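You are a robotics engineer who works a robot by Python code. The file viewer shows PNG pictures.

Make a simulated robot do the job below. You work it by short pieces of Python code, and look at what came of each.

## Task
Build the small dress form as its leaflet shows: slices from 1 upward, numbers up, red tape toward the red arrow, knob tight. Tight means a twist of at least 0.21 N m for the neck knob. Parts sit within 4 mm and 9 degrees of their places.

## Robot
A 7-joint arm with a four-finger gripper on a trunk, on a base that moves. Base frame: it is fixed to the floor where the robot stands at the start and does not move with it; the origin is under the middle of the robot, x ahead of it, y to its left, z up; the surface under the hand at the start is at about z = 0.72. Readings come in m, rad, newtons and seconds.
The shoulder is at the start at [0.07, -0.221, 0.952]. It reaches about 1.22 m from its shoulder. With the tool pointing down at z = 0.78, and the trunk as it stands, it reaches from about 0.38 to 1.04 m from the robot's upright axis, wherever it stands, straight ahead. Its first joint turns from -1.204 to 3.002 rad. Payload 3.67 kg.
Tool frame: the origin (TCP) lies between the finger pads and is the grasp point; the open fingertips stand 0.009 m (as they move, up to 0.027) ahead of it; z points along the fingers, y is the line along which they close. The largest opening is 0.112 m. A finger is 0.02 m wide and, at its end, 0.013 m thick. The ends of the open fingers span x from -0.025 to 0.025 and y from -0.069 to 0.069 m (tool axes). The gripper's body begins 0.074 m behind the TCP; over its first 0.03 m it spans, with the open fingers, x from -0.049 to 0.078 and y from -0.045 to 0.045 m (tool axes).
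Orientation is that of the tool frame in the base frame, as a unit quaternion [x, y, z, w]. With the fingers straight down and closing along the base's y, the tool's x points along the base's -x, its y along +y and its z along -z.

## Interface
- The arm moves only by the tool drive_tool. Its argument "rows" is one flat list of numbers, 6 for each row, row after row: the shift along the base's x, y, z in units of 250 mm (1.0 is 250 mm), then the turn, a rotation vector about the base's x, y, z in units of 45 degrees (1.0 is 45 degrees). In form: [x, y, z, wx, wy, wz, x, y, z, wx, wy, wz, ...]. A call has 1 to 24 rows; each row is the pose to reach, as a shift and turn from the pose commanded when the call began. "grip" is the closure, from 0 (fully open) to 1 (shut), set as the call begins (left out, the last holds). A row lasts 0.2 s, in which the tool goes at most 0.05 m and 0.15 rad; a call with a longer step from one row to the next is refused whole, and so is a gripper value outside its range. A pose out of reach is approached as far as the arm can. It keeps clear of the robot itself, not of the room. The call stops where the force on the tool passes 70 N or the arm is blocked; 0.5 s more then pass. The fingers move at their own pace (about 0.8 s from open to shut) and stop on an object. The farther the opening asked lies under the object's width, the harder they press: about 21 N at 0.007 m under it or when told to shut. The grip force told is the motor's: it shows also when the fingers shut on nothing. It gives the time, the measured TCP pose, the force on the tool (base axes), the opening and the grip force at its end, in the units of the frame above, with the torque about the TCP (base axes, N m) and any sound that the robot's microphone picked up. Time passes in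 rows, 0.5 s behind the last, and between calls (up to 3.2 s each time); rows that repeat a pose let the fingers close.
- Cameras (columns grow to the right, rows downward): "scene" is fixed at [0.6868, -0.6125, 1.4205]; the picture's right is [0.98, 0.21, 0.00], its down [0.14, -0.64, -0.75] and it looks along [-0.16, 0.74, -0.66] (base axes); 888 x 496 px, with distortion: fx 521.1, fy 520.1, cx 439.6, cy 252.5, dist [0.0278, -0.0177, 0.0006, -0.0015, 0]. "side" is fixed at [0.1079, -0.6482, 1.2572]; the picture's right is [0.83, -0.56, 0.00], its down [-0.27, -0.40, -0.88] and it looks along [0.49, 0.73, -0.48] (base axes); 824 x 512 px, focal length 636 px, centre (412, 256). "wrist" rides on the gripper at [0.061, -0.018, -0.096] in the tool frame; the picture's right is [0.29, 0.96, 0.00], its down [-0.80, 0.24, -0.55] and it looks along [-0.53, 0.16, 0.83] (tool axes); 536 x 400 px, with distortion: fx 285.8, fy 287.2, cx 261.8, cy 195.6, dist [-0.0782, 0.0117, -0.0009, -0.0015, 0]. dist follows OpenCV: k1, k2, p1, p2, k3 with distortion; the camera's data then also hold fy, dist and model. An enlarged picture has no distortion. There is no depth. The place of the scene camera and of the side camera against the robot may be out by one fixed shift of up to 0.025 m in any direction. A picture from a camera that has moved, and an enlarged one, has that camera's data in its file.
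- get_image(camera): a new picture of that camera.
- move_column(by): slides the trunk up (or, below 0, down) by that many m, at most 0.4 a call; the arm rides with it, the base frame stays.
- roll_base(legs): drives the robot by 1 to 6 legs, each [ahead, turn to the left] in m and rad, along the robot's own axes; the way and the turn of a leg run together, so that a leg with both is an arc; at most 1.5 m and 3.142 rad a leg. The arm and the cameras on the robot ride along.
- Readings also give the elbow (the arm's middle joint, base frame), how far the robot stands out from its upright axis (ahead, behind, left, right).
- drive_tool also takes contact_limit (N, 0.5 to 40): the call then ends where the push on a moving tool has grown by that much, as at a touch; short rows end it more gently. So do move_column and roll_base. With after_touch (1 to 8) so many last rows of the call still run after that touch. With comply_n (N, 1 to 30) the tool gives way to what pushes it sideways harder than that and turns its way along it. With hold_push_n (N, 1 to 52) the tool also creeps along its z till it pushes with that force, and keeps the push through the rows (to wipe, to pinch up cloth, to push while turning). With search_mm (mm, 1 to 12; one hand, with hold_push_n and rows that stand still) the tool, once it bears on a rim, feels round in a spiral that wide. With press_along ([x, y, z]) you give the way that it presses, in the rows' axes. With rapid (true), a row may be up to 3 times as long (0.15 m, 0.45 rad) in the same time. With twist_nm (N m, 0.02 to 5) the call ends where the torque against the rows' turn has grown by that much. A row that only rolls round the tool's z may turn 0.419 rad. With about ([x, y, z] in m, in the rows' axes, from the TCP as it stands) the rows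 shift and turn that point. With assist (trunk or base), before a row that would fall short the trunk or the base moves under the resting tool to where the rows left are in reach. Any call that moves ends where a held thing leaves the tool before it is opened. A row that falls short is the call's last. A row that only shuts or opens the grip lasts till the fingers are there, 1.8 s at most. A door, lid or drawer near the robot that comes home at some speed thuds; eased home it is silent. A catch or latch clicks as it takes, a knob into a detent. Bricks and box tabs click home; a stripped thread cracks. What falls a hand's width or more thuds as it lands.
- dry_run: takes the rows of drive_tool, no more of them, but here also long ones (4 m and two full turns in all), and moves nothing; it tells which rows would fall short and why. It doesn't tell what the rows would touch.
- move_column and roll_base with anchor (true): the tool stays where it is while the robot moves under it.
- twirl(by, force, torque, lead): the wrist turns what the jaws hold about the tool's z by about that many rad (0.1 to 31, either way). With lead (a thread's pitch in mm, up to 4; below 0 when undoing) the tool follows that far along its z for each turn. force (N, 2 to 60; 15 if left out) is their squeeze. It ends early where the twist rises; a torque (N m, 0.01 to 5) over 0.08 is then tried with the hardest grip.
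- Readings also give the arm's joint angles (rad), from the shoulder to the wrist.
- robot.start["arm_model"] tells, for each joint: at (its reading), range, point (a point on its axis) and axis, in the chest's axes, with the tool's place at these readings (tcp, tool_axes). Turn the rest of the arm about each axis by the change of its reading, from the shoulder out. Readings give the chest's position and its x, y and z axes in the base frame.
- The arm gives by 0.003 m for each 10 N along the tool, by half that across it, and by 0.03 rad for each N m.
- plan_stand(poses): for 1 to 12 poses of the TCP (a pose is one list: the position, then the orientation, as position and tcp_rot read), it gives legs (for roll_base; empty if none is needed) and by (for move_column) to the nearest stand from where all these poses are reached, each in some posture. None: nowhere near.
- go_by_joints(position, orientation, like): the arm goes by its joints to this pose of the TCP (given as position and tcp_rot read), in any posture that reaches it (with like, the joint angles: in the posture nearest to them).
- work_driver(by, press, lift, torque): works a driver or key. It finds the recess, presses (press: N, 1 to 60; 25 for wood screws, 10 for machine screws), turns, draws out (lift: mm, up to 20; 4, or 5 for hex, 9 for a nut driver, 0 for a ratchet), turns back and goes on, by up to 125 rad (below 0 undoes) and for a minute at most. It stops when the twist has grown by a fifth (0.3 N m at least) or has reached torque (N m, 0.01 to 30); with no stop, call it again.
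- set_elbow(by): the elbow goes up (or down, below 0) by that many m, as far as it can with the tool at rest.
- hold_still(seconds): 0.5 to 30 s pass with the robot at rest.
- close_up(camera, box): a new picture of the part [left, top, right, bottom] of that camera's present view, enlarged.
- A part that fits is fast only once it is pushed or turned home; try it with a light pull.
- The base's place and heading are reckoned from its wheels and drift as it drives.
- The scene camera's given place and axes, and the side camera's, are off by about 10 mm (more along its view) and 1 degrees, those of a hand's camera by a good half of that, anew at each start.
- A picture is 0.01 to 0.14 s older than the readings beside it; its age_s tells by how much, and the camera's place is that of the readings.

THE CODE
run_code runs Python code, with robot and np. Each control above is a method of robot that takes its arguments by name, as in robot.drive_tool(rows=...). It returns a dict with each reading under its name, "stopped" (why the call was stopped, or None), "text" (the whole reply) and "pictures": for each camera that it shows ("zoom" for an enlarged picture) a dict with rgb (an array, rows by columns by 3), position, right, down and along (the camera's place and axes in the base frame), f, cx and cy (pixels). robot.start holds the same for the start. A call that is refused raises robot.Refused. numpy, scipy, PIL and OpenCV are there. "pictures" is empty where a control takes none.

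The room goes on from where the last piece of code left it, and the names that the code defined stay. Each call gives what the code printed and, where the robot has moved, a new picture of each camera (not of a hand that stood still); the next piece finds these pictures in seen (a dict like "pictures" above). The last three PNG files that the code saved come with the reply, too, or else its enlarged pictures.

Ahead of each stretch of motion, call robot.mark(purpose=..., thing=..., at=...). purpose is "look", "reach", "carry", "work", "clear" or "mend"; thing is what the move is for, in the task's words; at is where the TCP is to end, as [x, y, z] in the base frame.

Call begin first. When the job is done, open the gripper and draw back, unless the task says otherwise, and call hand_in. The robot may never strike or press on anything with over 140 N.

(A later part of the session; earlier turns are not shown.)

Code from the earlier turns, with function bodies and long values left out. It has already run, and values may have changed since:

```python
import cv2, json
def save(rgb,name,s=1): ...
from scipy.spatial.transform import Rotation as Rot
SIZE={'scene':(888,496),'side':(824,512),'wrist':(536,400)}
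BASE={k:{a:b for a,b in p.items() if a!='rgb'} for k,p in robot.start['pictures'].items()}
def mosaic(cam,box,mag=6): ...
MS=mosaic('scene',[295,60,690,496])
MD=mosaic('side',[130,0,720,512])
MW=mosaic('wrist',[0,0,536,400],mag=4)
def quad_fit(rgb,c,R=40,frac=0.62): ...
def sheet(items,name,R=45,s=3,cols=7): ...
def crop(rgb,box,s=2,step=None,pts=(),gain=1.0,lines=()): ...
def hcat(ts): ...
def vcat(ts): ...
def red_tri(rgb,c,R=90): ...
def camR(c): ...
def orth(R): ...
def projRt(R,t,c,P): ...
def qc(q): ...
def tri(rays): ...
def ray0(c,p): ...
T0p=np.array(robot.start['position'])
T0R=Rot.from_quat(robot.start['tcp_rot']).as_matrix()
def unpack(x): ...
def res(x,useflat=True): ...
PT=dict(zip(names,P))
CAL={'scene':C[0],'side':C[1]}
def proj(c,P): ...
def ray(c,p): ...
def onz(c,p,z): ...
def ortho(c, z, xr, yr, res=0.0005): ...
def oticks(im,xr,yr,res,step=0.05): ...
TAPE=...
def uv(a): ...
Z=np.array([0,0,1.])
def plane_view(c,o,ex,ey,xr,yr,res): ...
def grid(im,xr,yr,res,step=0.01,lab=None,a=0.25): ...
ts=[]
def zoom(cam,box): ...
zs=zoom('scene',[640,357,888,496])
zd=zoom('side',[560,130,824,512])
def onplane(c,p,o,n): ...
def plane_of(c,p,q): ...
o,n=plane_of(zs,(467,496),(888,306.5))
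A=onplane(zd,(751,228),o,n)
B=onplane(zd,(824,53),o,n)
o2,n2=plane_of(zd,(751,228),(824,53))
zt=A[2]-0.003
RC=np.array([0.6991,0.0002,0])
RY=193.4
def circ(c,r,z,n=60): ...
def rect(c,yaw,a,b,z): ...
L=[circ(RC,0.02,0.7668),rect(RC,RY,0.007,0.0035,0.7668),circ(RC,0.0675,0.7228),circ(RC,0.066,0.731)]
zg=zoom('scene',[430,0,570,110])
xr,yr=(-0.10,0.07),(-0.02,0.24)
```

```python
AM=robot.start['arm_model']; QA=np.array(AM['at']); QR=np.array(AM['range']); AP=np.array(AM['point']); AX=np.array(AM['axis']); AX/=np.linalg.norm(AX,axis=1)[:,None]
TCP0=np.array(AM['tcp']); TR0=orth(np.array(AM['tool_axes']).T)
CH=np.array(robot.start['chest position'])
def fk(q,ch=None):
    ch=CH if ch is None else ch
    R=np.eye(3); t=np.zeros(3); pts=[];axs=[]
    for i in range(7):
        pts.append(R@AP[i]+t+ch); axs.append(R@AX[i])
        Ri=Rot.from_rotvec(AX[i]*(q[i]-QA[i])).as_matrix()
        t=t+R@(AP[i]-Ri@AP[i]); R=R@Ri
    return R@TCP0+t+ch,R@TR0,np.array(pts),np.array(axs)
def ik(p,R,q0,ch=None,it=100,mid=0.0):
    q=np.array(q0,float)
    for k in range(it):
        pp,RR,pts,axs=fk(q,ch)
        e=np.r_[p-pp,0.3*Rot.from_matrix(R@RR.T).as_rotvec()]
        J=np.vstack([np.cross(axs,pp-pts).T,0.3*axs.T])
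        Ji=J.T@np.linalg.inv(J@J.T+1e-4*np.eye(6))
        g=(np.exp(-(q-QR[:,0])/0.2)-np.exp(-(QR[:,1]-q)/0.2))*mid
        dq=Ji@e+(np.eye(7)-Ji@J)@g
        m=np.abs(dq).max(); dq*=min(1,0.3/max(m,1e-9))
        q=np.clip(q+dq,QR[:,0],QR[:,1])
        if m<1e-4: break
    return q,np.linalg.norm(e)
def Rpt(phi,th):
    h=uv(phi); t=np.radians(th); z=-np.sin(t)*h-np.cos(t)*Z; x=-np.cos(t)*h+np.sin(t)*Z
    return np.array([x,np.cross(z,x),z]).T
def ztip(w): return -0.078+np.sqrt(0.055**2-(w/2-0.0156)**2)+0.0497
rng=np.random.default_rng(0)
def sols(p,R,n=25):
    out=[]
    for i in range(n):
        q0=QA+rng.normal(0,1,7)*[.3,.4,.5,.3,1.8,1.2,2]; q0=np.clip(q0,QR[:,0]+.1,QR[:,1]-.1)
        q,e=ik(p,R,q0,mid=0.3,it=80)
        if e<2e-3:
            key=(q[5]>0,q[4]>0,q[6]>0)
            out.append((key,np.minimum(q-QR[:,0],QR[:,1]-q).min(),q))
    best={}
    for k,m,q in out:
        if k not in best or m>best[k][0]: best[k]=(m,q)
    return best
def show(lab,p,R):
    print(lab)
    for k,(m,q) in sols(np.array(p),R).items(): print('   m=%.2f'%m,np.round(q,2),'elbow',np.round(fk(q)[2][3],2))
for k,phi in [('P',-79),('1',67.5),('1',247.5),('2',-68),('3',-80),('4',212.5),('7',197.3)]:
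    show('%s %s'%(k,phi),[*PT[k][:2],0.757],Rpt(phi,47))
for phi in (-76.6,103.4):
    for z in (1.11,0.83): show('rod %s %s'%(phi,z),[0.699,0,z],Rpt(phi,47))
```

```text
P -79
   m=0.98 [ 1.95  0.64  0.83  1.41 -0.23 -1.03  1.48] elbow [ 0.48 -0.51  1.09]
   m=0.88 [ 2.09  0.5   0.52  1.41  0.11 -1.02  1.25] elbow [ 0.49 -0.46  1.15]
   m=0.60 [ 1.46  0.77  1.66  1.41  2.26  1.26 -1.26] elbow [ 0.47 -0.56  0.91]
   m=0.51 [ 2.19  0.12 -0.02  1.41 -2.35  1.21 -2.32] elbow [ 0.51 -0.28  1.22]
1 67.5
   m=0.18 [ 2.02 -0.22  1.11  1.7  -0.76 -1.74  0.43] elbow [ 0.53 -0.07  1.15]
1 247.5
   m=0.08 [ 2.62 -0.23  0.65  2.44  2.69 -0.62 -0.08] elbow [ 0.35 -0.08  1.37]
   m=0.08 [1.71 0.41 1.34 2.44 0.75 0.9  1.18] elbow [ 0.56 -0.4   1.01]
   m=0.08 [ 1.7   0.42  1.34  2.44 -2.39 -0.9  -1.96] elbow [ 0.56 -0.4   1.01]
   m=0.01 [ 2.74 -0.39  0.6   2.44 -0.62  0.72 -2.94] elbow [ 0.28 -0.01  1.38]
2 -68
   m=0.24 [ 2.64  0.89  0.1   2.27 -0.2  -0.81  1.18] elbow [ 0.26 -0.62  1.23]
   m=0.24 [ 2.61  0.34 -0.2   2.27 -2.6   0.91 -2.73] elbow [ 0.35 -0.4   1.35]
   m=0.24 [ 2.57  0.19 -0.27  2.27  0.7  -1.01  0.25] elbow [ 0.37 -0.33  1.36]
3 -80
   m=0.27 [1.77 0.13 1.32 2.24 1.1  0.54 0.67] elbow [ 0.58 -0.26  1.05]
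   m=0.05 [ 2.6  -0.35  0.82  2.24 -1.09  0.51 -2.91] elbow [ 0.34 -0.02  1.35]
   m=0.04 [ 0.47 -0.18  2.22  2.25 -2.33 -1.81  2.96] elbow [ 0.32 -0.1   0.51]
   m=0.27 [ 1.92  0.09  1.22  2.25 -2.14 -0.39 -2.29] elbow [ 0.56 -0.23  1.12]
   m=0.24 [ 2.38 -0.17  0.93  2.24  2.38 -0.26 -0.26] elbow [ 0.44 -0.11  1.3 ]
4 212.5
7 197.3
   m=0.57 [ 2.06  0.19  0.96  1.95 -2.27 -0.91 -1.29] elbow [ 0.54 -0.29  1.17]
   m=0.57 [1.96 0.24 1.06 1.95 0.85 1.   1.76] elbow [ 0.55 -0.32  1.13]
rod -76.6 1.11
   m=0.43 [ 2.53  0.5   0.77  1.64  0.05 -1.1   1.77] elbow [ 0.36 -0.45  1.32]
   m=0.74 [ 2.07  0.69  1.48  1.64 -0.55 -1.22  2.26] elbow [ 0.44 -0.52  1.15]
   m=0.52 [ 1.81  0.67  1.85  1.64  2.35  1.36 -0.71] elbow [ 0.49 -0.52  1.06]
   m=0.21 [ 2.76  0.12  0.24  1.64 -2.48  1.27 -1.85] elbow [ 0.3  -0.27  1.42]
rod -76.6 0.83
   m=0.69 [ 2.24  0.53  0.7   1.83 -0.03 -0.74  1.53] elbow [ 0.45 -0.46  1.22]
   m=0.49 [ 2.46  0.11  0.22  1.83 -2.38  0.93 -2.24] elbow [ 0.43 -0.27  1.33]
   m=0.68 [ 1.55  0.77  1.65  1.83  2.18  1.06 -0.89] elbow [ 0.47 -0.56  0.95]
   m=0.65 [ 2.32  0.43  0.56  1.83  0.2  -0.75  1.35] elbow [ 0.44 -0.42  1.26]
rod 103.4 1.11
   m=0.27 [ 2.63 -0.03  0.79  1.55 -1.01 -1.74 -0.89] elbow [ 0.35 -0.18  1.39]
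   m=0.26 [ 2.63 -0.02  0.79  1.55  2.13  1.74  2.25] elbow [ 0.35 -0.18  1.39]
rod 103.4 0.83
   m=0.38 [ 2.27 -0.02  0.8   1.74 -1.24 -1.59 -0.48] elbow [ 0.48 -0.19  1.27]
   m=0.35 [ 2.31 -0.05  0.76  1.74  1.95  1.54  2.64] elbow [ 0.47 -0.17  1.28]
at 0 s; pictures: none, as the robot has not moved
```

```python
def rows_of(poses,p0,R0):
    rows=[];prev=np.zeros(3)
    for p,R in poses:
        w=Rot.from_matrix(R@R0.T).as_rotvec(); n=np.linalg.norm(w)
        if n>1e-6:
            alt=w*(1-2*np.pi/n)
            if np.linalg.norm(alt-prev)<np.linalg.norm(w-prev): w=alt
        prev=w
        rows+=list((np.array(p)-p0)/0.25)+list(w/(np.pi/4))
    return [float(v) for v in rows]
r=robot.dry_run(rows=rows_of([([0.62,-0.1,1.05],Rpt(-30,15)),([0.844,-0.147,0.85],Rpt(-79,47)),([0.844,-0.147,0.757],Rpt(-79,47))],T0p,T0R)); print(r)
RPH=-76.6
seq=[('P',-79,47),('1',67.5,47),('2',-68,47),('3',-80,47),('4',32.5,-42),('5',-77,47),('6',-95,47),('7',17.3,-42),('8',-83,47),('9',-77,47),('10',-75,47),('11',-81,0),('12',112,0),('13',11,0),('S',-166,0),('N',28,0)]
def sim(dz,seq,verbose=True):
    ch=CH+[0,0,dz]; q=QA.copy(); cur=np.r_[T0p+[0,0,dz],0,0]
    for n,(k,phi,th) in enumerate(seq):
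        zs_=0.82+0.018*n
        way=[np.r_[PT[k][:2],0.88,phi,th],np.r_[PT[k][:2],0.757,phi,th],np.r_[PT[k][:2],0.85,phi,th],np.r_[0.699,0,1.11,RPH,th],np.r_[0.699,0,zs_,RPH,th]]
        worst=0;mm=9;m6=9;jump=0;out=[]
        for w in way:
            for s in np.linspace(0,1,13)[1:]:
                c=cur+(w-cur)*s; qn,e=ik(c[:3],Rpt(c[3],c[4]),q,ch,it=8,mid=0.05); jump=max(jump,abs(qn-q).max()); q=qn
                worst=max(worst,e); mm=min(mm,np.minimum(q-QR[:,0],QR[:,1]-q).min()); m6=min(m6,abs(q[5]))
            cur=w; out.append(q)
        if verbose: print('%3s err %.3f margin %.2f q6min %.2f jump %.2f'%(k,worst,mm,m6,jump),np.round(out[1],1),np.round(out[3],1),np.round(fk(out[1],ch)[2][3],2))
for dz in (0,0.15,0.25):
    print(dz); sim(dz,seq)
```

```text
{'stopped': None, 'text': 'every row is in reach', 'every row is in reach': '', 'pictures': {}}
0
  P err 0.000 margin 0.16 q6min 0.74 jump 0.09 [ 2.1  0.4  0.4  1.4  0.3 -1.   1.1] [ 2.6  0.4  0.6  1.6  0.3 -1.1  1.6] [ 0.49 -0.42  1.18]
  1 err 0.000 margin 0.16 q6min 0.75 jump 0.15 [ 2.1 -0.2  1.1  1.7 -0.7 -1.7  0.4] [ 2.6  0.4  0.7  1.6  0.2 -1.1  1.7] [ 0.52 -0.06  1.17]
  2 err 0.000 margin 0.14 q6min 0.76 jump 0.07 [ 2.5  1.2  0.4  2.3 -0.6 -1.   1.6] [ 2.4  0.6  1.1  1.6 -0.2 -1.1  2. ] [ 0.22 -0.7   1.09]
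  3 err 0.000 margin 0.26 q6min 0.01 jump 0.10 [ 2.2 -0.1  1.   2.2 -0.1  0.2  2.2] [ 2.4  0.6  1.   1.6 -0.2 -1.1  2. ] [ 0.48 -0.15  1.26]
  4 err 0.016 margin 0.00 q6min 0.73 jump 0.21 [ 2.1  0.8  0.9  2.5 -2.4 -0.9  1.5] [ 2.5  0.1  1.   1.5 -1.1 -1.8  2.3] [ 0.39 -0.59  1.13]
  5 err 0.000 margin 0.46 q6min 0.95 jump 0.08 [ 1.7  0.6  1.2  1.5 -0.6 -1.   1.8] [ 2.2  0.7  1.3  1.6 -0.5 -1.2  2.2] [ 0.51 -0.49  1.01]
  6 err 0.072 margin 0.00 q6min 0.01 jump 0.12 [ 2.4  0.5  0.5  2.5 -0.6  0.2  2.4] [ 2.3  0.6  1.1  1.6 -0.3 -1.1  2. ] [ 0.41 -0.43  1.29]
  7 err 0.000 margin 0.19 q6min 0.74 jump 0.24 [ 2.1  0.2  0.9  1.9 -2.1 -0.8  1.8] [ 2.5  0.1  0.9  1.5 -1.1 -1.8  2.3] [ 0.53 -0.27  1.2 ]
  8 err 0.000 margin 0.46 q6min 0.88 jump 0.10 [ 2.   1.2  0.9  2.  -0.7 -0.9  1.9] [ 2.2  0.7  1.3  1.6 -0.4 -1.2  2.1] [ 0.29 -0.69  1.03]
  9 err 0.000 margin 0.07 q6min 0.60 jump 0.08 [ 2.1  1.1  0.9  2.4 -0.9 -0.6  2.2] [ 2.2  0.7  1.3  1.6 -0.4 -1.2  2.1] [ 0.32 -0.66  1.07]
 10 err 0.000 margin 0.42 q6min 0.12 jump 0.08 [ 2.1  0.   1.   2.  -0.5 -0.1  2.3] [ 2.3  0.6  1.2  1.6 -0.3 -1.1  2.1] [ 0.53 -0.2   1.19]
 11 err 0.000 margin 0.47 q6min 1.03 jump 0.04 [ 2.2  0.5  0.7  1.8 -1.1 -1.   2.3] [ 2.5  0.3  1.   1.5 -0.7 -1.5  2.3] [ 0.45 -0.47  1.21]
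 12 err 0.000 margin 0.31 q6min 1.27 jump 0.23 [ 1.9  0.4  1.3  2.2 -1.4 -1.3 -0.3] [ 2.6  0.3  0.9  1.5 -0.6 -1.4  2.2] [ 0.53 -0.41  1.11]
 13 err 0.000 margin 0.45 q6min 1.22 jump 0.11 [ 1.9  0.   1.2  1.5 -1.2 -1.2  1.1] [ 2.5  0.4  1.1  1.5 -0.8 -1.5  2.3] [ 0.56 -0.21  1.13]
  S err 0.165 margin 0.00 q6min 0.75 jump 0.20 [ 2.8 -0.4  0.4  1.8  0.6 -0.7  3. ] [ 2.7  0.2  0.7  1.5 -0.5 -1.4  2.1] [ 0.28 -0.    1.38]
  N err 0.000 margin 0.43 q6min 1.13 jump 0.11 [ 2.1  0.3  1.1  1.9 -1.2 -1.1  1. ] [ 2.5  0.3  1.   1.5 -0.7 -1.5  2.2] [ 0.53 -0.32  1.17]
0.15
  P err 0.000 margin 0.16 q6min 0.61 jump 0.09 [ 1.9  0.4  0.4  1.3  0.3 -0.9  1. ] [ 2.5  0.4  0.5  1.8  0.3 -0.9  1.4] [ 0.54 -0.41  1.23]
  1 err 0.000 margin 0.13 q6min 0.62 jump 0.14 [ 1.8 -0.3  1.   1.6 -1.  -1.7  0.5] [ 2.3  0.6  0.8  1.8 -0.1 -0.9  1.8] [ 0.56 -0.06  1.17]
  2 err 0.000 margin 0.25 q6min 0.63 jump 0.07 [ 2.1  1.1  0.4  2.2 -0.6 -0.7  1.4] [ 2.3  0.6  0.9  1.8 -0.2 -0.9  1.8] [ 0.3  -0.68  1.2 ]
  3 err 0.000 margin 0.27 q6min 0.01 jump 0.10 [ 1.9 -0.1  0.9  2.2 -0.1  0.3  1.9] [ 2.4  0.5  0.8  1.8 -0.  -0.9  1.7] [ 0.56 -0.13  1.25]
  4 err 0.017 margin 0.00 q6min 0.10 jump 0.65 [ 2.2 -0.   0.2  2.4 -0.3  0.9 -0.3] [ 2.6 -0.1  0.6  1.7  2.2  1.4 -0.8] [ 0.5  -0.21  1.4 ]
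  5 err 0.000 margin 0.42 q6min 0.97 jump 0.09 [ 1.4  0.6  1.4  1.4  2.3  1.  -1.3] [ 1.7  0.7  1.7  1.8  2.3  1.2 -0.8] [ 0.51 -0.48  1.02]
  6 err 0.057 margin 0.00 q6min 0.60 jump 0.19 [1.3 0.9 1.3 2.5 0.8 0.6 0.3] [ 1.7  0.7  1.6  1.8  2.3  1.1 -0.8] [ 0.41 -0.6   1.  ]
  7 err 0.000 margin 0.16 q6min 1.05 jump 0.19 [ 1.7  0.3  1.1  1.8  0.7  1.1 -1.5] [ 2.3  0.2  1.1  1.7  1.9  1.8 -0.6] [ 0.58 -0.32  1.13]
  8 err 0.000 margin 0.44 q6min 0.78 jump 0.14 [ 1.6  1.1  1.1  2.   2.3  0.8 -1.4] [ 1.9  0.7  1.5  1.8  2.4  1.1 -0.9] [ 0.32 -0.68  1.09]
  9 err 0.000 margin 0.08 q6min 0.64 jump 0.07 [ 1.4  1.1  1.2  2.3  1.8  0.6 -0.9] [ 1.8  0.7  1.6  1.8  2.3  1.1 -0.8] [ 0.33 -0.67  1.05]
 10 err 0.000 margin 0.48 q6min 0.43 jump 0.10 [ 1.5  0.1  1.2  1.9  1.4  0.4 -0. ] [ 1.7  0.7  1.7  1.8  2.3  1.2 -0.8] [ 0.59 -0.26  1.06]
 11 err 0.000 margin 0.47 q6min 1.11 jump 0.04 [ 1.7  0.7  1.2  1.8  1.6  1.3 -0.7] [ 2.1  0.5  1.3  1.7  2.   1.5 -0.6] [ 0.48 -0.54  1.13]
 12 err 0.111 margin 0.00 q6min 1.03 jump 0.23 [ 1.8  0.3  1.   2.2  1.5  1.  -3. ] [ 2.2  0.5  1.3  1.7  2.1  1.5 -0.7] [ 0.56 -0.36  1.22]
 13 err 0.000 margin 0.46 q6min 1.22 jump 0.12 [ 1.7  0.1  1.2  1.5  1.7  1.2 -1.9] [ 2.2  0.5  1.2  1.7  2.1  1.5 -0.7] [ 0.59 -0.22  1.14]
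  S err 0.000 margin 0.31 q6min 1.00 jump 0.17 [ 1.9 -0.1  1.   1.7  1.8  1.   1.4] [ 2.   0.5  1.4  1.7  2.   1.6 -0.6] [ 0.57 -0.14  1.23]
  N err 0.000 margin 0.54 q6min 1.21 jump 0.13 [ 1.7  0.3  1.2  1.9  1.6  1.2 -2.1] [ 2.2  0.5  1.2  1.7  2.1  1.4 -0.7] [ 0.58 -0.34  1.15]
0.25
  P err 0.000 margin 0.17 q6min 0.55 jump 0.09 [ 1.7  0.4  0.4  1.2  0.3 -0.9  0.9] [ 2.4  0.4  0.5  1.8  0.3 -0.8  1.3] [ 0.56 -0.4   1.25]
  1 err 0.000 margin 0.08 q6min 0.59 jump 0.14 [ 1.6 -0.3  1.   1.5 -1.1 -1.7  0.5] [ 2.1  0.7  0.9  1.8 -0.3 -0.8  1.8] [ 0.56 -0.06  1.18]
  2 err 0.000 margin 0.30 q6min 0.59 jump 0.06 [ 1.8  1.1  0.6  2.1 -0.7 -0.7  1.3] [ 2.1  0.7  1.   1.8 -0.4 -0.8  1.8] [ 0.33 -0.67  1.23]
  3 err 0.000 margin 0.25 q6min 0.01 jump 0.10 [ 1.7 -0.1  0.8  2.1 -0.1  0.4  1.8] [ 2.3  0.5  0.7  1.8 -0.  -0.8  1.6] [ 0.58 -0.12  1.25]
  4 err 0.034 margin 0.00 q6min 0.03 jump 0.50 [ 2.   0.   0.2  2.3 -0.2  1.  -0.4] [ 2.4 -0.1  0.7  1.7  2.1  1.4 -0.6] [ 0.56 -0.24  1.38]
  5 err 0.000 margin 0.42 q6min 0.91 jump 0.11 [ 1.3  0.6  1.5  1.3  2.3  0.9 -1.4] [ 1.6  0.8  1.6  1.8  2.2  1.1 -0.9] [ 0.51 -0.46  1.06]
  6 err 0.004 margin 0.00 q6min 0.54 jump 0.19 [1.1 0.9 1.3 2.4 0.7 0.6 0.2] [ 1.7  0.8  1.6  1.8  2.3  1.  -0.9] [ 0.39 -0.6   1.03]
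  7 err 0.000 margin 0.17 q6min 1.00 jump 0.21 [ 1.5  0.2  1.   1.8  0.6  1.  -1.4] [ 2.1  0.2  1.1  1.7  1.7  1.8 -0.4] [ 0.58 -0.3   1.17]
  8 err 0.000 margin 0.48 q6min 0.71 jump 0.18 [ 1.4  1.1  1.2  1.9  2.3  0.7 -1.5] [ 1.7  0.8  1.5  1.8  2.3  1.  -1. ] [ 0.33 -0.67  1.14]
  9 err 0.000 margin 0.15 q6min 0.53 jump 0.06 [ 1.3  1.   1.2  2.2  1.8  0.5 -1. ] [ 1.7  0.8  1.6  1.8  2.3  1.  -0.9] [ 0.35 -0.65  1.11]
 10 err 0.000 margin 0.51 q6min 0.39 jump 0.11 [ 1.4  0.1  1.2  1.8  1.3  0.4 -0.1] [ 1.6  0.8  1.6  1.8  2.2  1.1 -0.9] [ 0.58 -0.26  1.09]
 11 err 0.000 margin 0.56 q6min 1.01 jump 0.05 [ 1.6  0.7  1.1  1.7  1.5  1.1 -0.7] [ 2.   0.5  1.3  1.8  1.9  1.4 -0.6] [ 0.5  -0.52  1.18]
 12 err 0.102 margin 0.00 q6min 0.55 jump 0.23 [ 2.  -0.   0.6  2.1  1.5  0.6 -3. ] [ 2.3  0.3  0.9  1.8  2.2  1.1 -0.8] [ 0.56 -0.2   1.39]
 13 err 0.000 margin 0.41 q6min 1.07 jump 0.13 [ 1.6  0.   1.1  1.4  1.7  1.1 -2. ] [ 2.1  0.5  1.2  1.8  2.   1.3 -0.6] [ 0.59 -0.19  1.2 ]
  S err 0.000 margin 0.30 q6min 0.98 jump 0.17 [ 1.7 -0.1  1.   1.6  1.7  1.   1.4] [ 1.9  0.5  1.4  1.8  1.9  1.5 -0.6] [ 0.59 -0.14  1.23]
  N err 0.000 margin 0.62 q6min 1.14 jump 0.13 [ 1.6  0.3  1.1  1.8  1.5  1.1 -2.1] [ 2.   0.5  1.2  1.8  1.9  1.4 -0.6] [ 0.58 -0.32  1.18]
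at 0 s; pictures: scene, wrist, side
```

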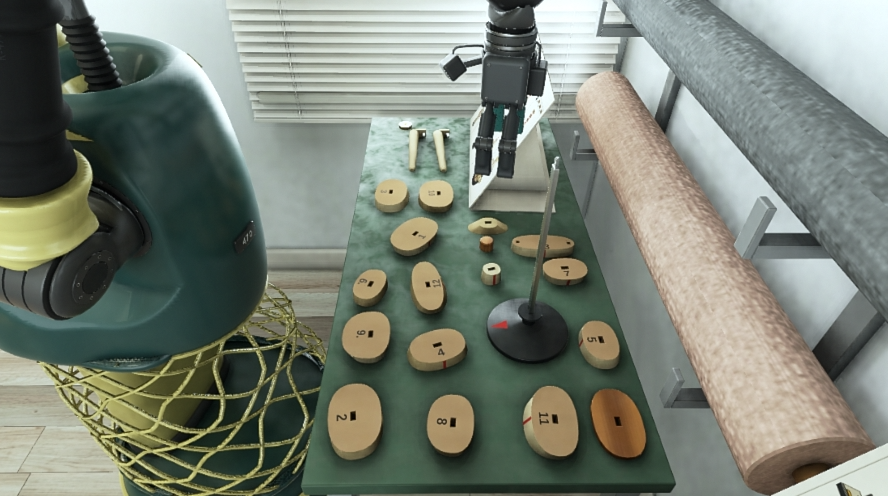

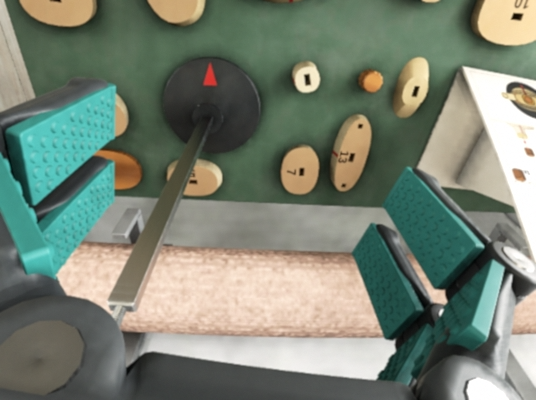

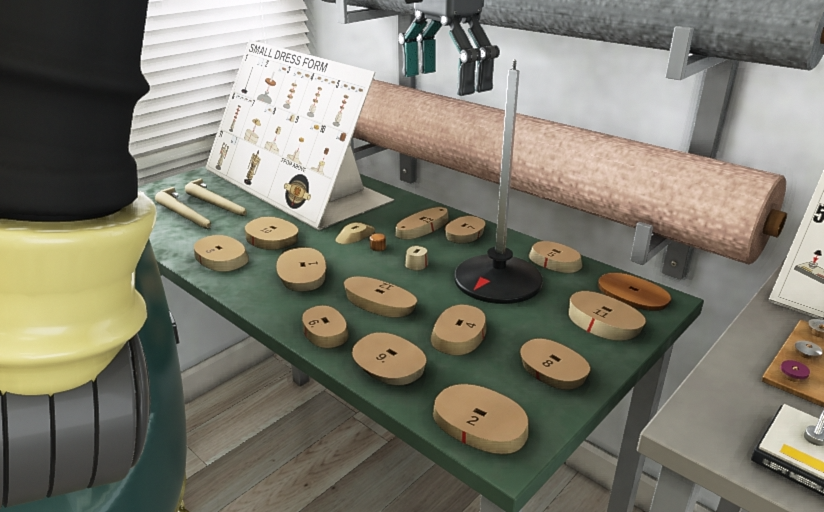

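```python
ZT=0.7228
DIM={'P':(54.4,36,35.6),'1':(56.5,36,41.2),'2':(54.5,36,40.6),'3':(50.4,34.6,35.6),'4':(45.8,32.8,30.6),'5':(40.6,30,26.6),'6':(38.6,28.6,24.8),'7':(42,32,26.6),'8':(45.6,36.6,29.8),'9':(49.6,46.4,31.6),'10':(51.6,43.6,32.6),'11':(55.6,33.6,31.8),'12':(62.5,25.6,28),'13':(61.8,20.6,23.6)}
def W5(p,phi,th): return np.r_[p,phi,th]
def pose5(w): return w[:3],Rpt(w[3],w[4])
def cost5(a,b):
    return max(np.linalg.norm(a[:3]-b[:3])/0.048,np.radians(np.hypot(a[3]-b[3],a[4]-b[4]))/0.143)
def spline5(way,blend=0.45,n=40):
    way=[np.array(w,float) for w in way]; pts=[way[0]]
    bl=blend if hasattr(blend,'__len__') else [blend]*(len(way)-2)
    for i in range(1,len(way)-1):
        a,b,c=way[i-1],way[i],way[i+1]
        f=bl[i-1] if hasattr(bl[i-1],'__len__') else (bl[i-1],bl[i-1])
        s=b+(a-b)*f[0]; e=b+(c-b)*f[1]
        pts+=[pts[-1]+(s-pts[-1])*t for t in np.linspace(0,1,n)[1:]]
        pts+=[(1-t)**2*s+2*t*(1-t)*b+t*t*e for t in np.linspace(0,1,n)[1:]]
    pts+=[pts[-1]+(way[-1]-pts[-1])*t for t in np.linspace(0,1,n)[1:]]
    return np.array(pts)
def sample5(way,blend=0.45,vin=(0.3,0.65),vout=(0.12,0.3,0.6),vmax=1.0):
    pts=spline5(way,blend); s=np.r_[0,np.cumsum([cost5(a,b) for a,b in zip(pts[:-1],pts[1:])])]
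    L=s[-1]
    for N in range(1,200):
        v=np.full(N,vmax)
        for i,a in enumerate(vin[:N]): v[i]=min(v[i],a*vmax)
        for i,a in enumerate(vout[:N]): v[N-1-i]=min(v[N-1-i],a*vmax)
        if v.sum()>=L: break
    S=np.cumsum(v)*L/v.sum()
    return np.array([[np.interp(x,s,pts[:,j]) for j in range(5)] for x in S])
def dry(ws,start):
    ws=list(ws)
    if len(ws)>24: ws=[ws[i] for i in np.round(np.linspace(0,len(ws)-1,24)).astype(int)]
    return robot.dry_run(rows=rows_of([pose5(w) for w in ws],*start))['text']
def grasp_tcp(c,phi,th,w,clear=0.0015,ahead=0.0):
    # c: xy of the middle between the two gripped flanks; lowest pad corner goes over it
    R=Rpt(phi,th); zt=ztip(w)
    cor=np.array([-0.025*np.sign(th) if abs(th)>1e-6 else 0,0,zt])
    return np.r_[c[0],c[1],ZT+clear]-R@cor-np.sign(th)*uv(phi)*ahead
for k,phi,th in [('4',32.5,-42),('4',32.5,-38),('6',-95,47),('6',-95,-42),('7',17.3,-42),('1',67.5,47),('9',-77,47),('2',-68,47),('3',-80,47)]:
    g=grasp_tcp(PT[k],phi,th,0.068)
    ws=[W5([0.65,-0.05,1.0],-76,47),W5(g+[0.05,0,0.15],phi,th*0.5),W5(g+[0.01,0,0.04],phi,th),W5(g,phi,th),W5(g+[0.02,0,0.04],phi,th),W5([0.69,0,1.11],RPH,th),W5([0.69,0,0.88],RPH,th)]
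    print(k,phi,th,g,dry(ws,(T0p,T0R)))
```

```text
4 32.5 -42 [ 0.5621 -0.0766  0.7585] would fall short: row 4 (row 4: joint 4 at its end (1 is at the shoulder); short by 0.031 m and 0.0 rad; another posture of the arm reaches the last pose; with assist the robot looks for a place from which the rows are in reach)
4 32.5 -38 [ 0.5641 -0.0753  0.7582] every row is in reach
6 -95 47 [0.409  0.0316 0.7586] would fall short: row 3, 4, 5 (row 3: joint 4 at its end (1 is at the shoulder); short by 0.049 m and 0.192 rad; another posture of the arm reaches the last pose; with assist the robot looks for a place from which the rows are in reach)
6 -95 -42 [0.4088 0.0289 0.7585] would fall short: row 3, 4, 5 (row 3: the arm would meet the robot's body; short by 0.008 m and 0.035 rad; another posture of the arm reaches the last pose; with assist the robot looks for a place from which the rows are in reach)
7 17.3 -42 [0.7565 0.1565 0.7585] every row is in reach
1 67.5 47 [0.4517 0.191  0.7586] every row is in reach
9 -77 47 [ 0.4466 -0.0807  0.7586] every row is in reach
2 -68 47 [ 0.4701 -0.2306  0.7586] every row is in reach
3 -80 47 [0.36   0.3222 0.7586] every row is in reach
at 0 s; pictures: scene, wrist, side
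```

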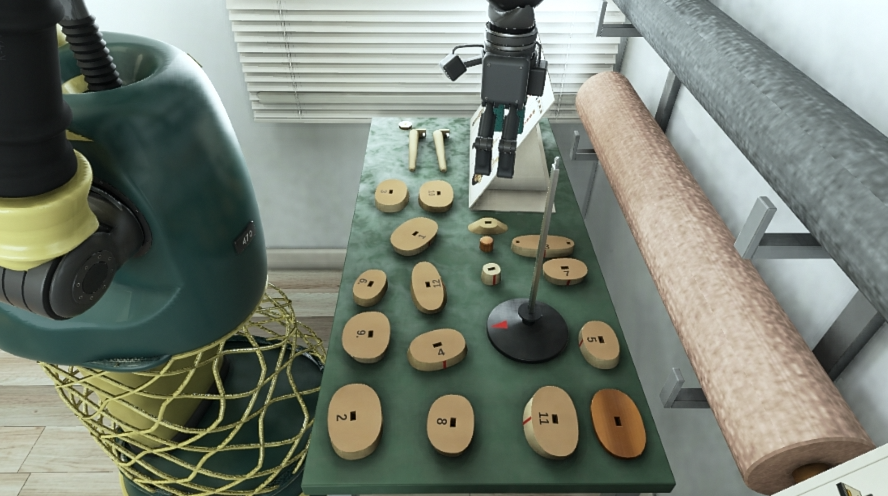

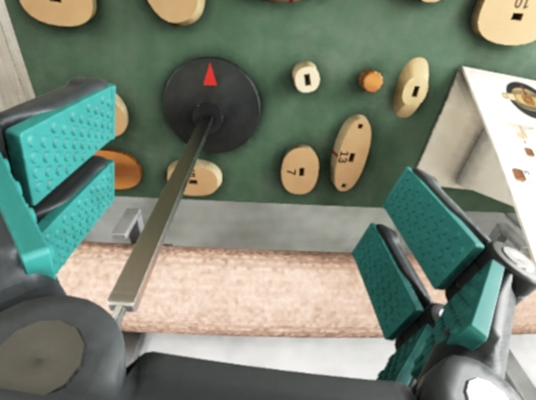

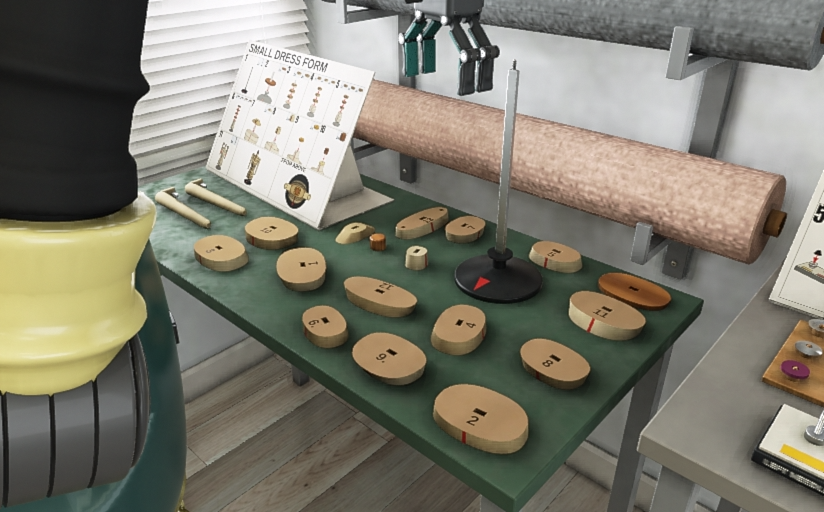

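```python
UU=uv(13.4); VV=uv(103.4)
def boxpts(xr,yr,zr,n=(3,3,3)):
    return np.array([[x,y,z] for x in np.linspace(*xr,n[0]) for y in np.linspace(*yr,n[1]) for z in np.linspace(*zr,n[2])])
def hand_pts(w):
    zt=ztip(w); out={}
    F=[];K=[]
    for s in (1,-1):
        for f in (1,-1):
            F.append(np.c_[boxpts((f*0.005,f*0.025),(s*w/2,s*(w/2+0.013)),(zt-0.042,zt),(3,2,6)),np.zeros(36)])
            yk,zk=s*(w/2+0.0124),zt-0.0497
            for x in (0.003,0.015,0.0275):
                for a in np.linspace(0,2*np.pi,9)[:-1]: K.append([f*x,yk+0.0095*np.cos(a),zk+0.0095*np.sin(a),0])
            for t in (0.3,0.6,0.9):
                for x in (0.012,0.018): K.append([f*x,yk+(s*0.028-yk)*t,zk+(-0.078-zk)*t,0.008])
    out['finger']=np.vstack(F); out['knuckle']=np.array(K)
    B=np.vstack([boxpts((-0.03,0.03),(-0.038,0.038),(-0.135,-0.074),(5,7,4)),boxpts((-0.049,-0.03),(-0.02,0.02),(-0.13,-0.085),(2,5,3))])
    out['body']=np.c_[B,np.zeros(len(B))]
    Cm=np.array([[x,y,z,0] for x,z in [(0.085,-0.113),(0.076,-0.103),(0.067,-0.094),(0.05,-0.11),(0.068,-0.128),(0.066,-0.14),(0.04,-0.122)] for y in np.linspace(-0.034,0.0,5)])
    out['camera']=Cm
    out['wrist']=np.array([[0,0,-0.15,0.032],[0,0,-0.18,0.032],[0,0,-0.2215,0.05]])
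    return out
def sdbox(q,lo,hi):
    d=np.maximum(np.array(lo)-q,q-np.array(hi)); return np.linalg.norm(np.maximum(d,0),axis=1)+np.minimum(d.max(1),0)
def sdext(d2,z,z0,z1):
    d=np.c_[d2,np.maximum(z0-z,z-z1)]; return np.linalg.norm(np.maximum(d,0),axis=1)+np.minimum(d.max(1),0)
def sdslice(X,c,tape,dim,z0,z1,grow=0):
    d=X-np.r_[c[:2],0]; a=d@uv(tape+90); b=d@uv(tape)
    A=dim[0]/1000+grow; B=np.where(b>0,dim[1],dim[2])/1000+grow
    k=((abs(a)/A)**2.5+(abs(b)/B)**2.5)**0.4; rr=np.hypot(a,b)
    return sdext(rr*(1-1/np.maximum(k,1e-6)),X[:,2],z0,z1)
ORDER=['P']+[str(i) for i in range(1,14)]+['S','N']
DIM['S']=(19,16.6,18); DIM['N']=(16,16,16)
BOT={k:(DIM[ORDER[i-1]] if i else DIM[k]) for i,k in enumerate(ORDER)}; BOT['S']=(40,20.6,23.6); BOT['N']=(19,16.6,18); BOT['1']=(52,34,34)
MAXD={k:np.maximum(DIM[k],BOT[k]) for k in ORDER}
ONTABLE=set(ORDER); STACK=[]
def obstacles(X,skip=()):
    q=np.c_[X@UU,X@VV,X[:,2]]; o={}
    o['table']=sdbox(q,(0.345,-0.423,0.6),(0.84,0.62,ZT))
    rr=np.hypot(X[:,0]-RC[0],X[:,1]-RC[1])
    o['rod']=sdext(rr-0.0075,X[:,2],0.72,1.066)
    o['stand']=np.minimum(sdext(rr-0.07,X[:,2],0.72,0.732+0.016*np.clip(1-rr/0.07,0,1)),sdext(rr-0.02,X[:,2],0.72,0.7725))
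    o['leaflet']=np.maximum(sdbox(q,(0.598,0.178,0.7),(0.78,0.61,0.99)),(q[:,2]-0.729)*0.492-(q[:,0]-0.598)*0.87)
    o['table2']=np.minimum(sdbox(q,(0.444,-1.5,0),(1.0,-0.497,0.787)),sdbox(q,(0.47,-1.5,0),(1.0,-0.57,0.87)))
    o['leaflet2']=np.maximum(sdbox(q,(0.787,-1.0,0.78),(1.0,-0.516,1.15)),(q[:,2]-0.788)*0.5-(q[:,0]-0.787)*0.866)
    o['bracket']=np.min([sdbox(q,(0.855,v0,z0),(1.0,v0+0.035,z1)) for v0 in (-0.32,0.32) for z0,z1 in ((0.735,0.805),(1.05,1.2))],0)
    o['rolls']=np.minimum(np.hypot(q[:,0]-0.963,q[:,2]-0.817),np.hypot(q[:,0]-0.963,q[:,2]-1.2))-0.075
    for k in ONTABLE: o['on '+k]=sdslice(X,PT[k],TAPE[k],MAXD[k],0.7,PT[k][2])
    for k,z0,z1 in STACK: o['stack '+k]=sdslice(X,RC,RY,MAXD[k],z0,z1)
    if 'K' not in DONE: o['knob']=sdext(np.hypot(X[:,0]-0.6,X[:,1]-0.194)-0.014,X[:,2],0.7,0.746)
    return {k:v for k,v in o.items() if k not in skip}
DONE=set()
def pose5(w):
    R=Rpt(w[3],w[4])
    if len(w)>5: R=Rot.from_rotvec(uv(w[3])*np.radians(w[5])).as_matrix()@R
    return np.array(w[:3]),R
def W5(p,phi,th,rho=0): return np.r_[p,phi,th,rho]
def cost5(a,b):
    return max(np.linalg.norm(a[:3]-b[:3])/0.048,np.radians(np.linalg.norm(a[3:]-b[3:]))/0.143)
def sample5(way,blend=0.45,vin=(0.3,0.65),vout=(0.12,0.3,0.6),vmax=1.0):
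    pts=spline5(way,blend); s=np.r_[0,np.cumsum([cost5(a,b) for a,b in zip(pts[:-1],pts[1:])])]
    L=s[-1]
    for N in range(1,400):
        v=np.full(N,float(vmax))
        for i,a in enumerate(vin[:N]): v[i]=min(v[i],a*vmax)
        for i,a in enumerate(vout[:N]): v[N-1-i]=min(v[N-1-i],a*vmax)
        if v.sum()>=L: break
    S=np.cumsum(v)*L/v.sum()
    return np.array([[np.interp(x,s,pts[:,j]) for j in range(pts.shape[1])] for x in S])
LAST=dict(robot.start); CMD=W5(T0p,0,0)
def check(ws,w,skip=(),held=None,lim=0.02,arm=True):
    HP=hand_pts(w); best={}
    if held is not None: HP['held']=np.c_[held,np.zeros(len(held))]
    ws=np.vstack([CMD,ws]); q=np.array(LAST['joint angles']); ch=np.array(LAST['chest position'])
    for i in np.arange(0.25,len(ws)-0.99,0.25):
        j=min(int(i),len(ws)-2); p,R=pose5(ws[j]+(ws[j+1]-ws[j])*(i-j))
        parts={n:(H[:,:3]@R.T+p,H[:,3]) for n,H in HP.items()}
        if arm:
            q,e=ik(p,R,q,ch,it=3,mid=0.02); pts=fk(q,ch)[2]
            parts['forearm']=(pts[5]+np.linspace(0,1,12)[:,None]*(pts[3]-pts[5]),np.linspace(0.05,0.065,12))
        nm=np.concatenate([[n]*len(v[1]) for n,v in parts.items()]); X=np.vstack([v[0] for v in parts.values()]); rad=np.concatenate([v[1] for v in parts.values()])
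        for o,d in obstacles(X,skip).items():
            d=d-rad; m=d.argmin()
            if d[m]<best.get(o,(9,))[0]: best[o]=(d[m],nm[m],i)
    print('rows',len(ws)-1,'|',', '.join('%s %.0fmm(%s@%.1f)'%(o,b[0]*1000,b[1],b[2]) for o,b in sorted(best.items(),key=lambda t:t[1][0]) if b[0]<lim),'| q',np.round(q,2) if arm else '')
    return min(b[0] for b in best.values())
def meas(r=None):
    r=r or LAST; return np.array(r['position']),Rot.from_quat(r['tcp_rot']).as_matrix()
def report(r):
    p,R=meas(r); pc,Rc=pose5(CMD)
    print('t',r['time_s'],'stop',r['stopped'],'pos',p,'dpos mm',np.round((p-pc)*1000,1),'drot deg',np.round(np.degrees(Rot.from_matrix(R@Rc.T).as_rotvec()),2),'F',r['force'],'T',r['torque'],'w',r['width'],'gf',r['gripper_force'],'q',r['joint angles'],'elbow',r['elbow'],'chest',r['chest position'])
    for l in r['text'].split('\n'):
        if any(s in l for s in ('sound','heard','thud','click','short','slip','left the')): print('  !!',l)
def run(ws,grip=None,**kw):
    global CMD,LAST
    ws=list(ws); assert len(ws)<=24
    if grip is not None: kw['grip']=float(grip)
    r=robot.drive_tool(rows=rows_of([pose5(w) for w in ws],*pose5(CMD)),**kw)
    LAST=r; CMD=np.array(ws[-1]); report(r)
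    return r
gP=grasp_tcp(PT['P'],-78.7,46,0.071,clear=0.001)
way=[CMD,W5([0.62,-0.10,1.03],-25,12),W5(gP+[-0.02,0.0,0.13],-78.7,46),W5(gP+[0,0,0.03],-78.7,46)]
ws=sample5(way); check(ws,0.084,lim=0.04); check([way[-1],W5(gP,-78.7,46)],0.084,lim=0.0)
sv=CMD; CMD=way[-1]; check([W5(gP,-78.7,46)],0.084,lim=0.04); CMD=sv
print(dry(ws,pose5(CMD)))
print(tri([ray(zs,(135,88)),ray(zd,(588,129))])@UU,tri([ray(zs,(89,183)),ray(zd,(582,179))])@np.c_[UU,VV,Z])
```

```text
rows 16 | bracket 12mm(finger@16.0), on 11 16mm(finger@16.0), rod 17mm(knuckle@3.8), on P 26mm(finger@16.0), leaflet2 32mm(wrist@16.0), table 33mm(finger@16.0), rolls 38mm(knuckle@16.0) | q [ 2.2   0.37  0.32  1.41  0.34 -1.07  1.12]
rows 2 | rod -0mm(body@0.2) | q [ 2.18  0.3   0.22  1.41  0.48 -1.08  1.  ]
rows 1 | table 3mm(finger@1.0), on 11 5mm(finger@1.0), on P 6mm(finger@1.0), bracket 12mm(finger@0.2), leaflet2 17mm(wrist@1.0), table2 34mm(wrist@1.0), rolls 37mm(knuckle@0.2) | q [ 2.18  0.29  0.21  1.41  0.48 -1.08  1.  ]
every row is in reach
0.8588976270549274 [ 0.8589 -0.3205  0.7373]
at 0 s; pictures: scene, wrist, side
```

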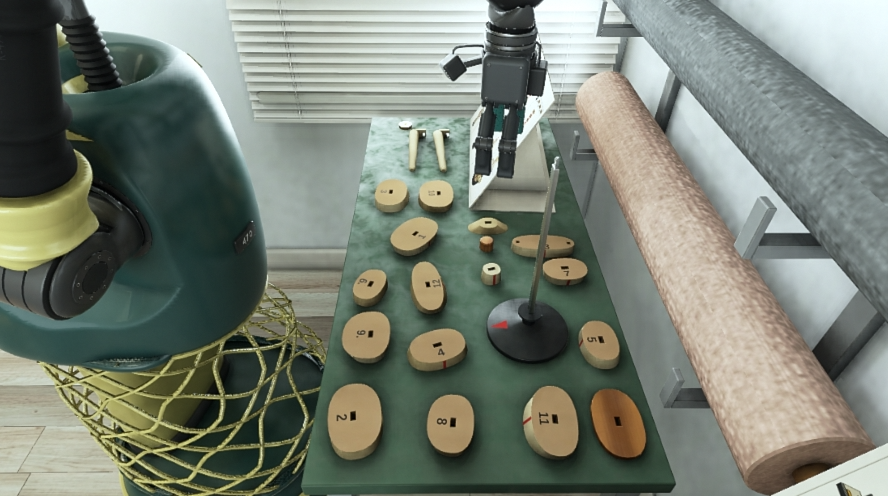

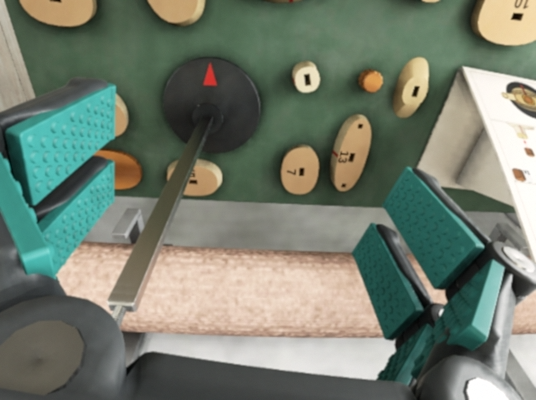

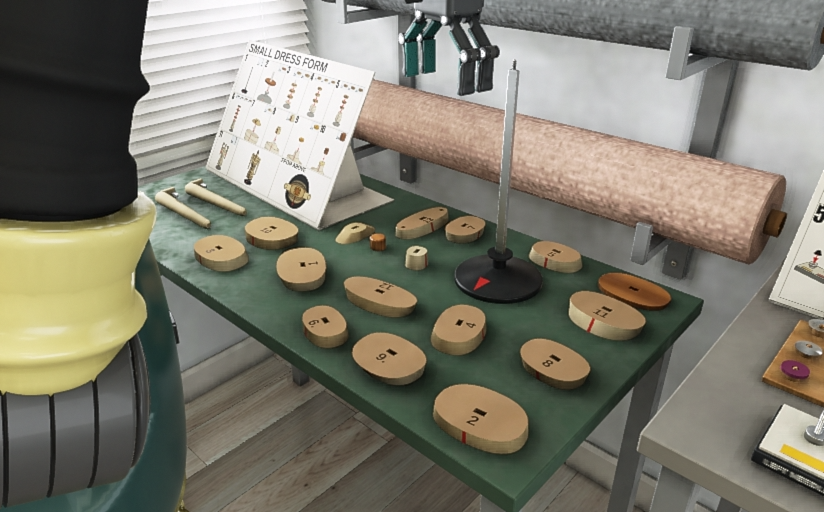

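```python
way=[CMD,W5([0.60,-0.13,1.02],-25,12),W5(gP+[-0.03,-0.005,0.13],-78.7,46),W5(gP+[-0.003,0,0.04],-78.7,46)]
ws=sample5(way); check(ws,0.1,lim=0.04);check(ws,0.084,lim=0.04)
robot.mark(purpose='reach',thing='base plate',at=list(gP))
r=run(ws,grip=0.25); print(r['text'])
```

```text
rows 16 | bracket 7mm(finger@16.0), on 11 29mm(finger@16.0), rod 30mm(knuckle@3.5), rolls 33mm(knuckle@16.0), leaflet2 39mm(wrist@16.0) | q [ 2.21  0.38  0.32  1.42  0.33 -1.07  1.13]
rows 16 | bracket 15mm(finger@16.0), on 11 25mm(finger@16.0), rod 35mm(knuckle@3.5), on P 35mm(finger@16.0), leaflet2 39mm(wrist@16.0) | q [ 2.21  0.38  0.32  1.42  0.33 -1.07  1.13]
t 3.9 stop None pos [ 0.8422 -0.1474  0.7973] dpos mm [ 1.4 -0.8 -0.4] drot deg [0.1  0.03 0.08] F [0.6, -0.7, 0.5] T [-0.03, -0.04, -0.02] w 0.0843 gf 0.1 q [2.238, 0.279, 0.19, 1.419, 0.503, -1.121, 1.018] elbow [0.4856, -0.3581, 1.2359] chest [0.0004, -0.0003, 0.9516]
time_s: 3.9
position: [0.8422, -0.1474, 0.7973]
tcp_rot: [0.583, 0.712, 0.248, -0.303]
force: [0.6, -0.7, 0.5]
torque: [-0.03, -0.04, -0.02]
width: 0.0843
gripper_force: 0.1
joint angles: [2.238, 0.279, 0.19, 1.419, 0.503, -1.121, 1.018]
elbow: [0.4856, -0.3581, 1.2359]
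joints allow a turn about the tool's z of: [2.269, -4.887]
trunk travel left (down, up): [-0.4, 0.44]
robot x, y, heading: [-0.0027, -0.0005, 0.001]
stands out: [0.939, 0.28, 0.3, 0.436]
chest position: [0.0004, -0.0003, 0.9516]
chest axes: [[1.0, 0.0, -0.0001], [0.0, 1.0, 0.0004], [0.0001, -0.0004, 1.0]]
at 4 s; pictures: scene, wrist, side
```

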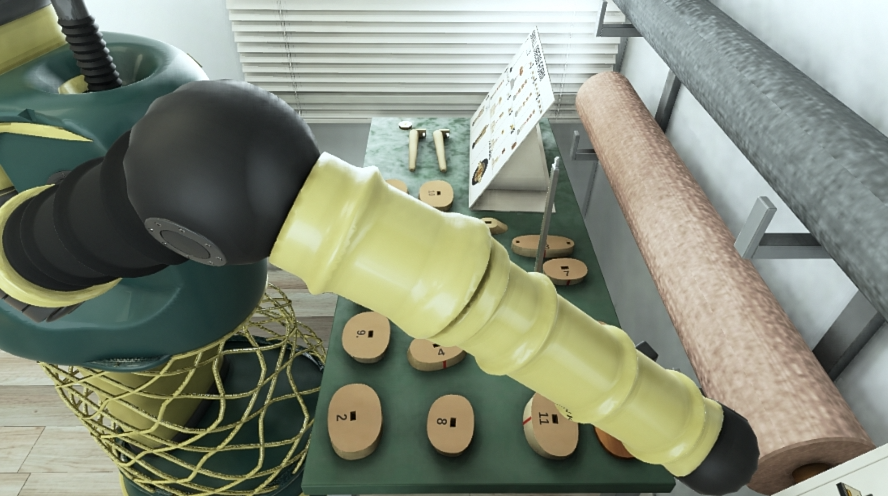

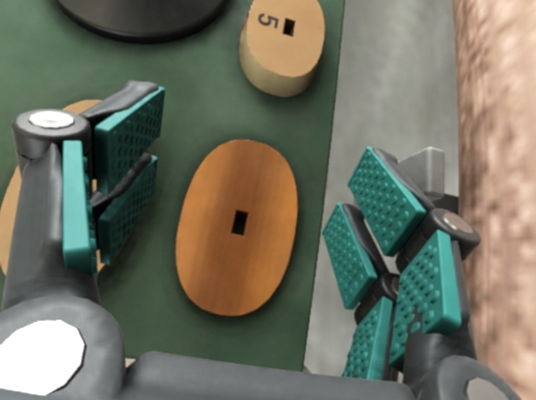

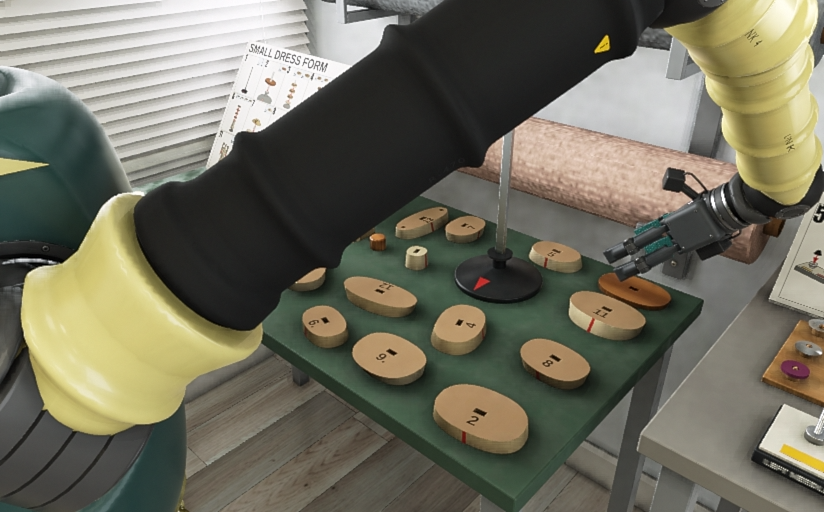

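```python
Rn0=orth(camR(MW)); HE=[Rn0.T@MW['R'],Rn0.T@(MW['t']-MW['position'])]
NOMR=T0R.T@Rn0; NOMt=T0R.T@(MW['position']-T0p); print(NOMR.T,NOMt)
def wcal(z):
    Rn=orth(camR(z)); z['Rn']=Rn; z['tn']=np.array(z['position']); z['R']=Rn@HE[0]; z['t']=z['tn']+Rn@HE[1]; return z
def zoom(cam,box):
    rr=robot.close_up(camera=cam,box=[float(v) for v in box]); z=dict(rr['pictures']['zoom']); z['cam']=cam
    if cam in CAL: z['R'],z['t']=CAL[cam]
    else: wcal(z)
    return z
def basecam(cam):
    if cam=='wrist':
        p,R=meas(); c=dict(BASE[cam]); Rn=R@NOMR; c['R']=Rn@HE[0]; c['t']=p+R@NOMt+Rn@HE[1]
    else: c=dict(BASE[cam]); c['R'],c['t']=CAL[cam]
    return c
def zat(cam,X,mag=6):
    c=basecam(cam); u,v=proj(c,X)[0]; W,H=SIZE[cam]; w,h=W/mag/2,H/mag/2
    if 'dist' in c:
        x,y=(u-c['cx'])/c['f'],(v-c['cy'])/c['f']; r2=x*x+y*y; k=1+c['dist'][0]*r2+c['dist'][1]*r2*r2
        ud,vd=c['cx']+c['f']*x*k,c['cy']+c['f']*y*k
        u,v=(u+ud)/2,(v+vd)/2
    u=np.clip(u,w,W-w); v=np.clip(v,h,H-h)
    return zoom(cam,[u-w,v-h,u+w,v+h])
def holerect(k): return rect(PT[k],TAPE[k],0.0073,0.0038,PT[k][2])
def outline(c,tape,dim,z,n=80,e=2.5):
    a=np.linspace(0,2*np.pi,n); cs,sn=np.cos(a),np.sin(a)
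    x=np.sign(cs)*abs(cs)**(2/e)*dim[0]/1000; y=np.sign(sn)*abs(sn)**(2/e)*np.where(sn>0,dim[1],dim[2])/1000
    return np.r_[c[:2],z]+np.outer(x,uv(tape+90))+np.outer(y,uv(tape))
WOBS=[]
ts=[]
for k in ('P','5'):
    z=zat('wrist',PT[k]); c=proj(z,PT[k])[0]
    im=np.pad(z['rgb'],((150,150),(150,150),(0,0)),mode='edge')
    q=quad_fit(im,c+150,R=120)-150; print(k,(onz(z,qc(q),PT[k][2])-PT[k])*1000)
    WOBS.append(({a:b for a,b in z.items() if a!='rgb'},k,qc(q)))
    ts.append(crop(z['rgb'],[0,0,536,400],1.2,pts=q,lines=[proj(z,holerect(k))]))
save(hcat(ts),'a.png')
def hand_lines(c,w=None):
    p,R=meas(); w=LAST['width'] if w is None else w; zt=ztip(w); L=[]
    for s in (1,-1):
        for f in (1,-1):
            L.append(proj(c,np.array([[f*a,s*w/2,b] for a,b in [(0.005,zt),(0.025,zt),(0.025,zt-0.041),(0.005,zt-0.041),(0.005,zt)]])@R.T+p))
    return L
z1=zat('side',meas()[0]); z2=zoom('wrist',[0,0,536,400])
save(hcat([crop(z1['rgb'],[100,0,724,512],1.2,gain=1.5,lines=hand_lines(z1)),crop(z2['rgb'],[0,0,536,400],1.5,lines=hand_lines(z2)+[proj(z2,outline(PT['P'],TAPE['P'],DIM['P'],PT['P'][2]))])]),'b.png')
```

```text
[[ 0.2894  0.9572 -0.0007]
 [-0.7963  0.2403 -0.5552]
 [-0.5312  0.1613  0.8317]] [ 0.0606 -0.0191 -0.0967]
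P [ 2.4192 -0.4392  0.    ]
5 [ 2.5338 -1.5528  0.    ]
at 4 s; pictures: a.png, b.png
```

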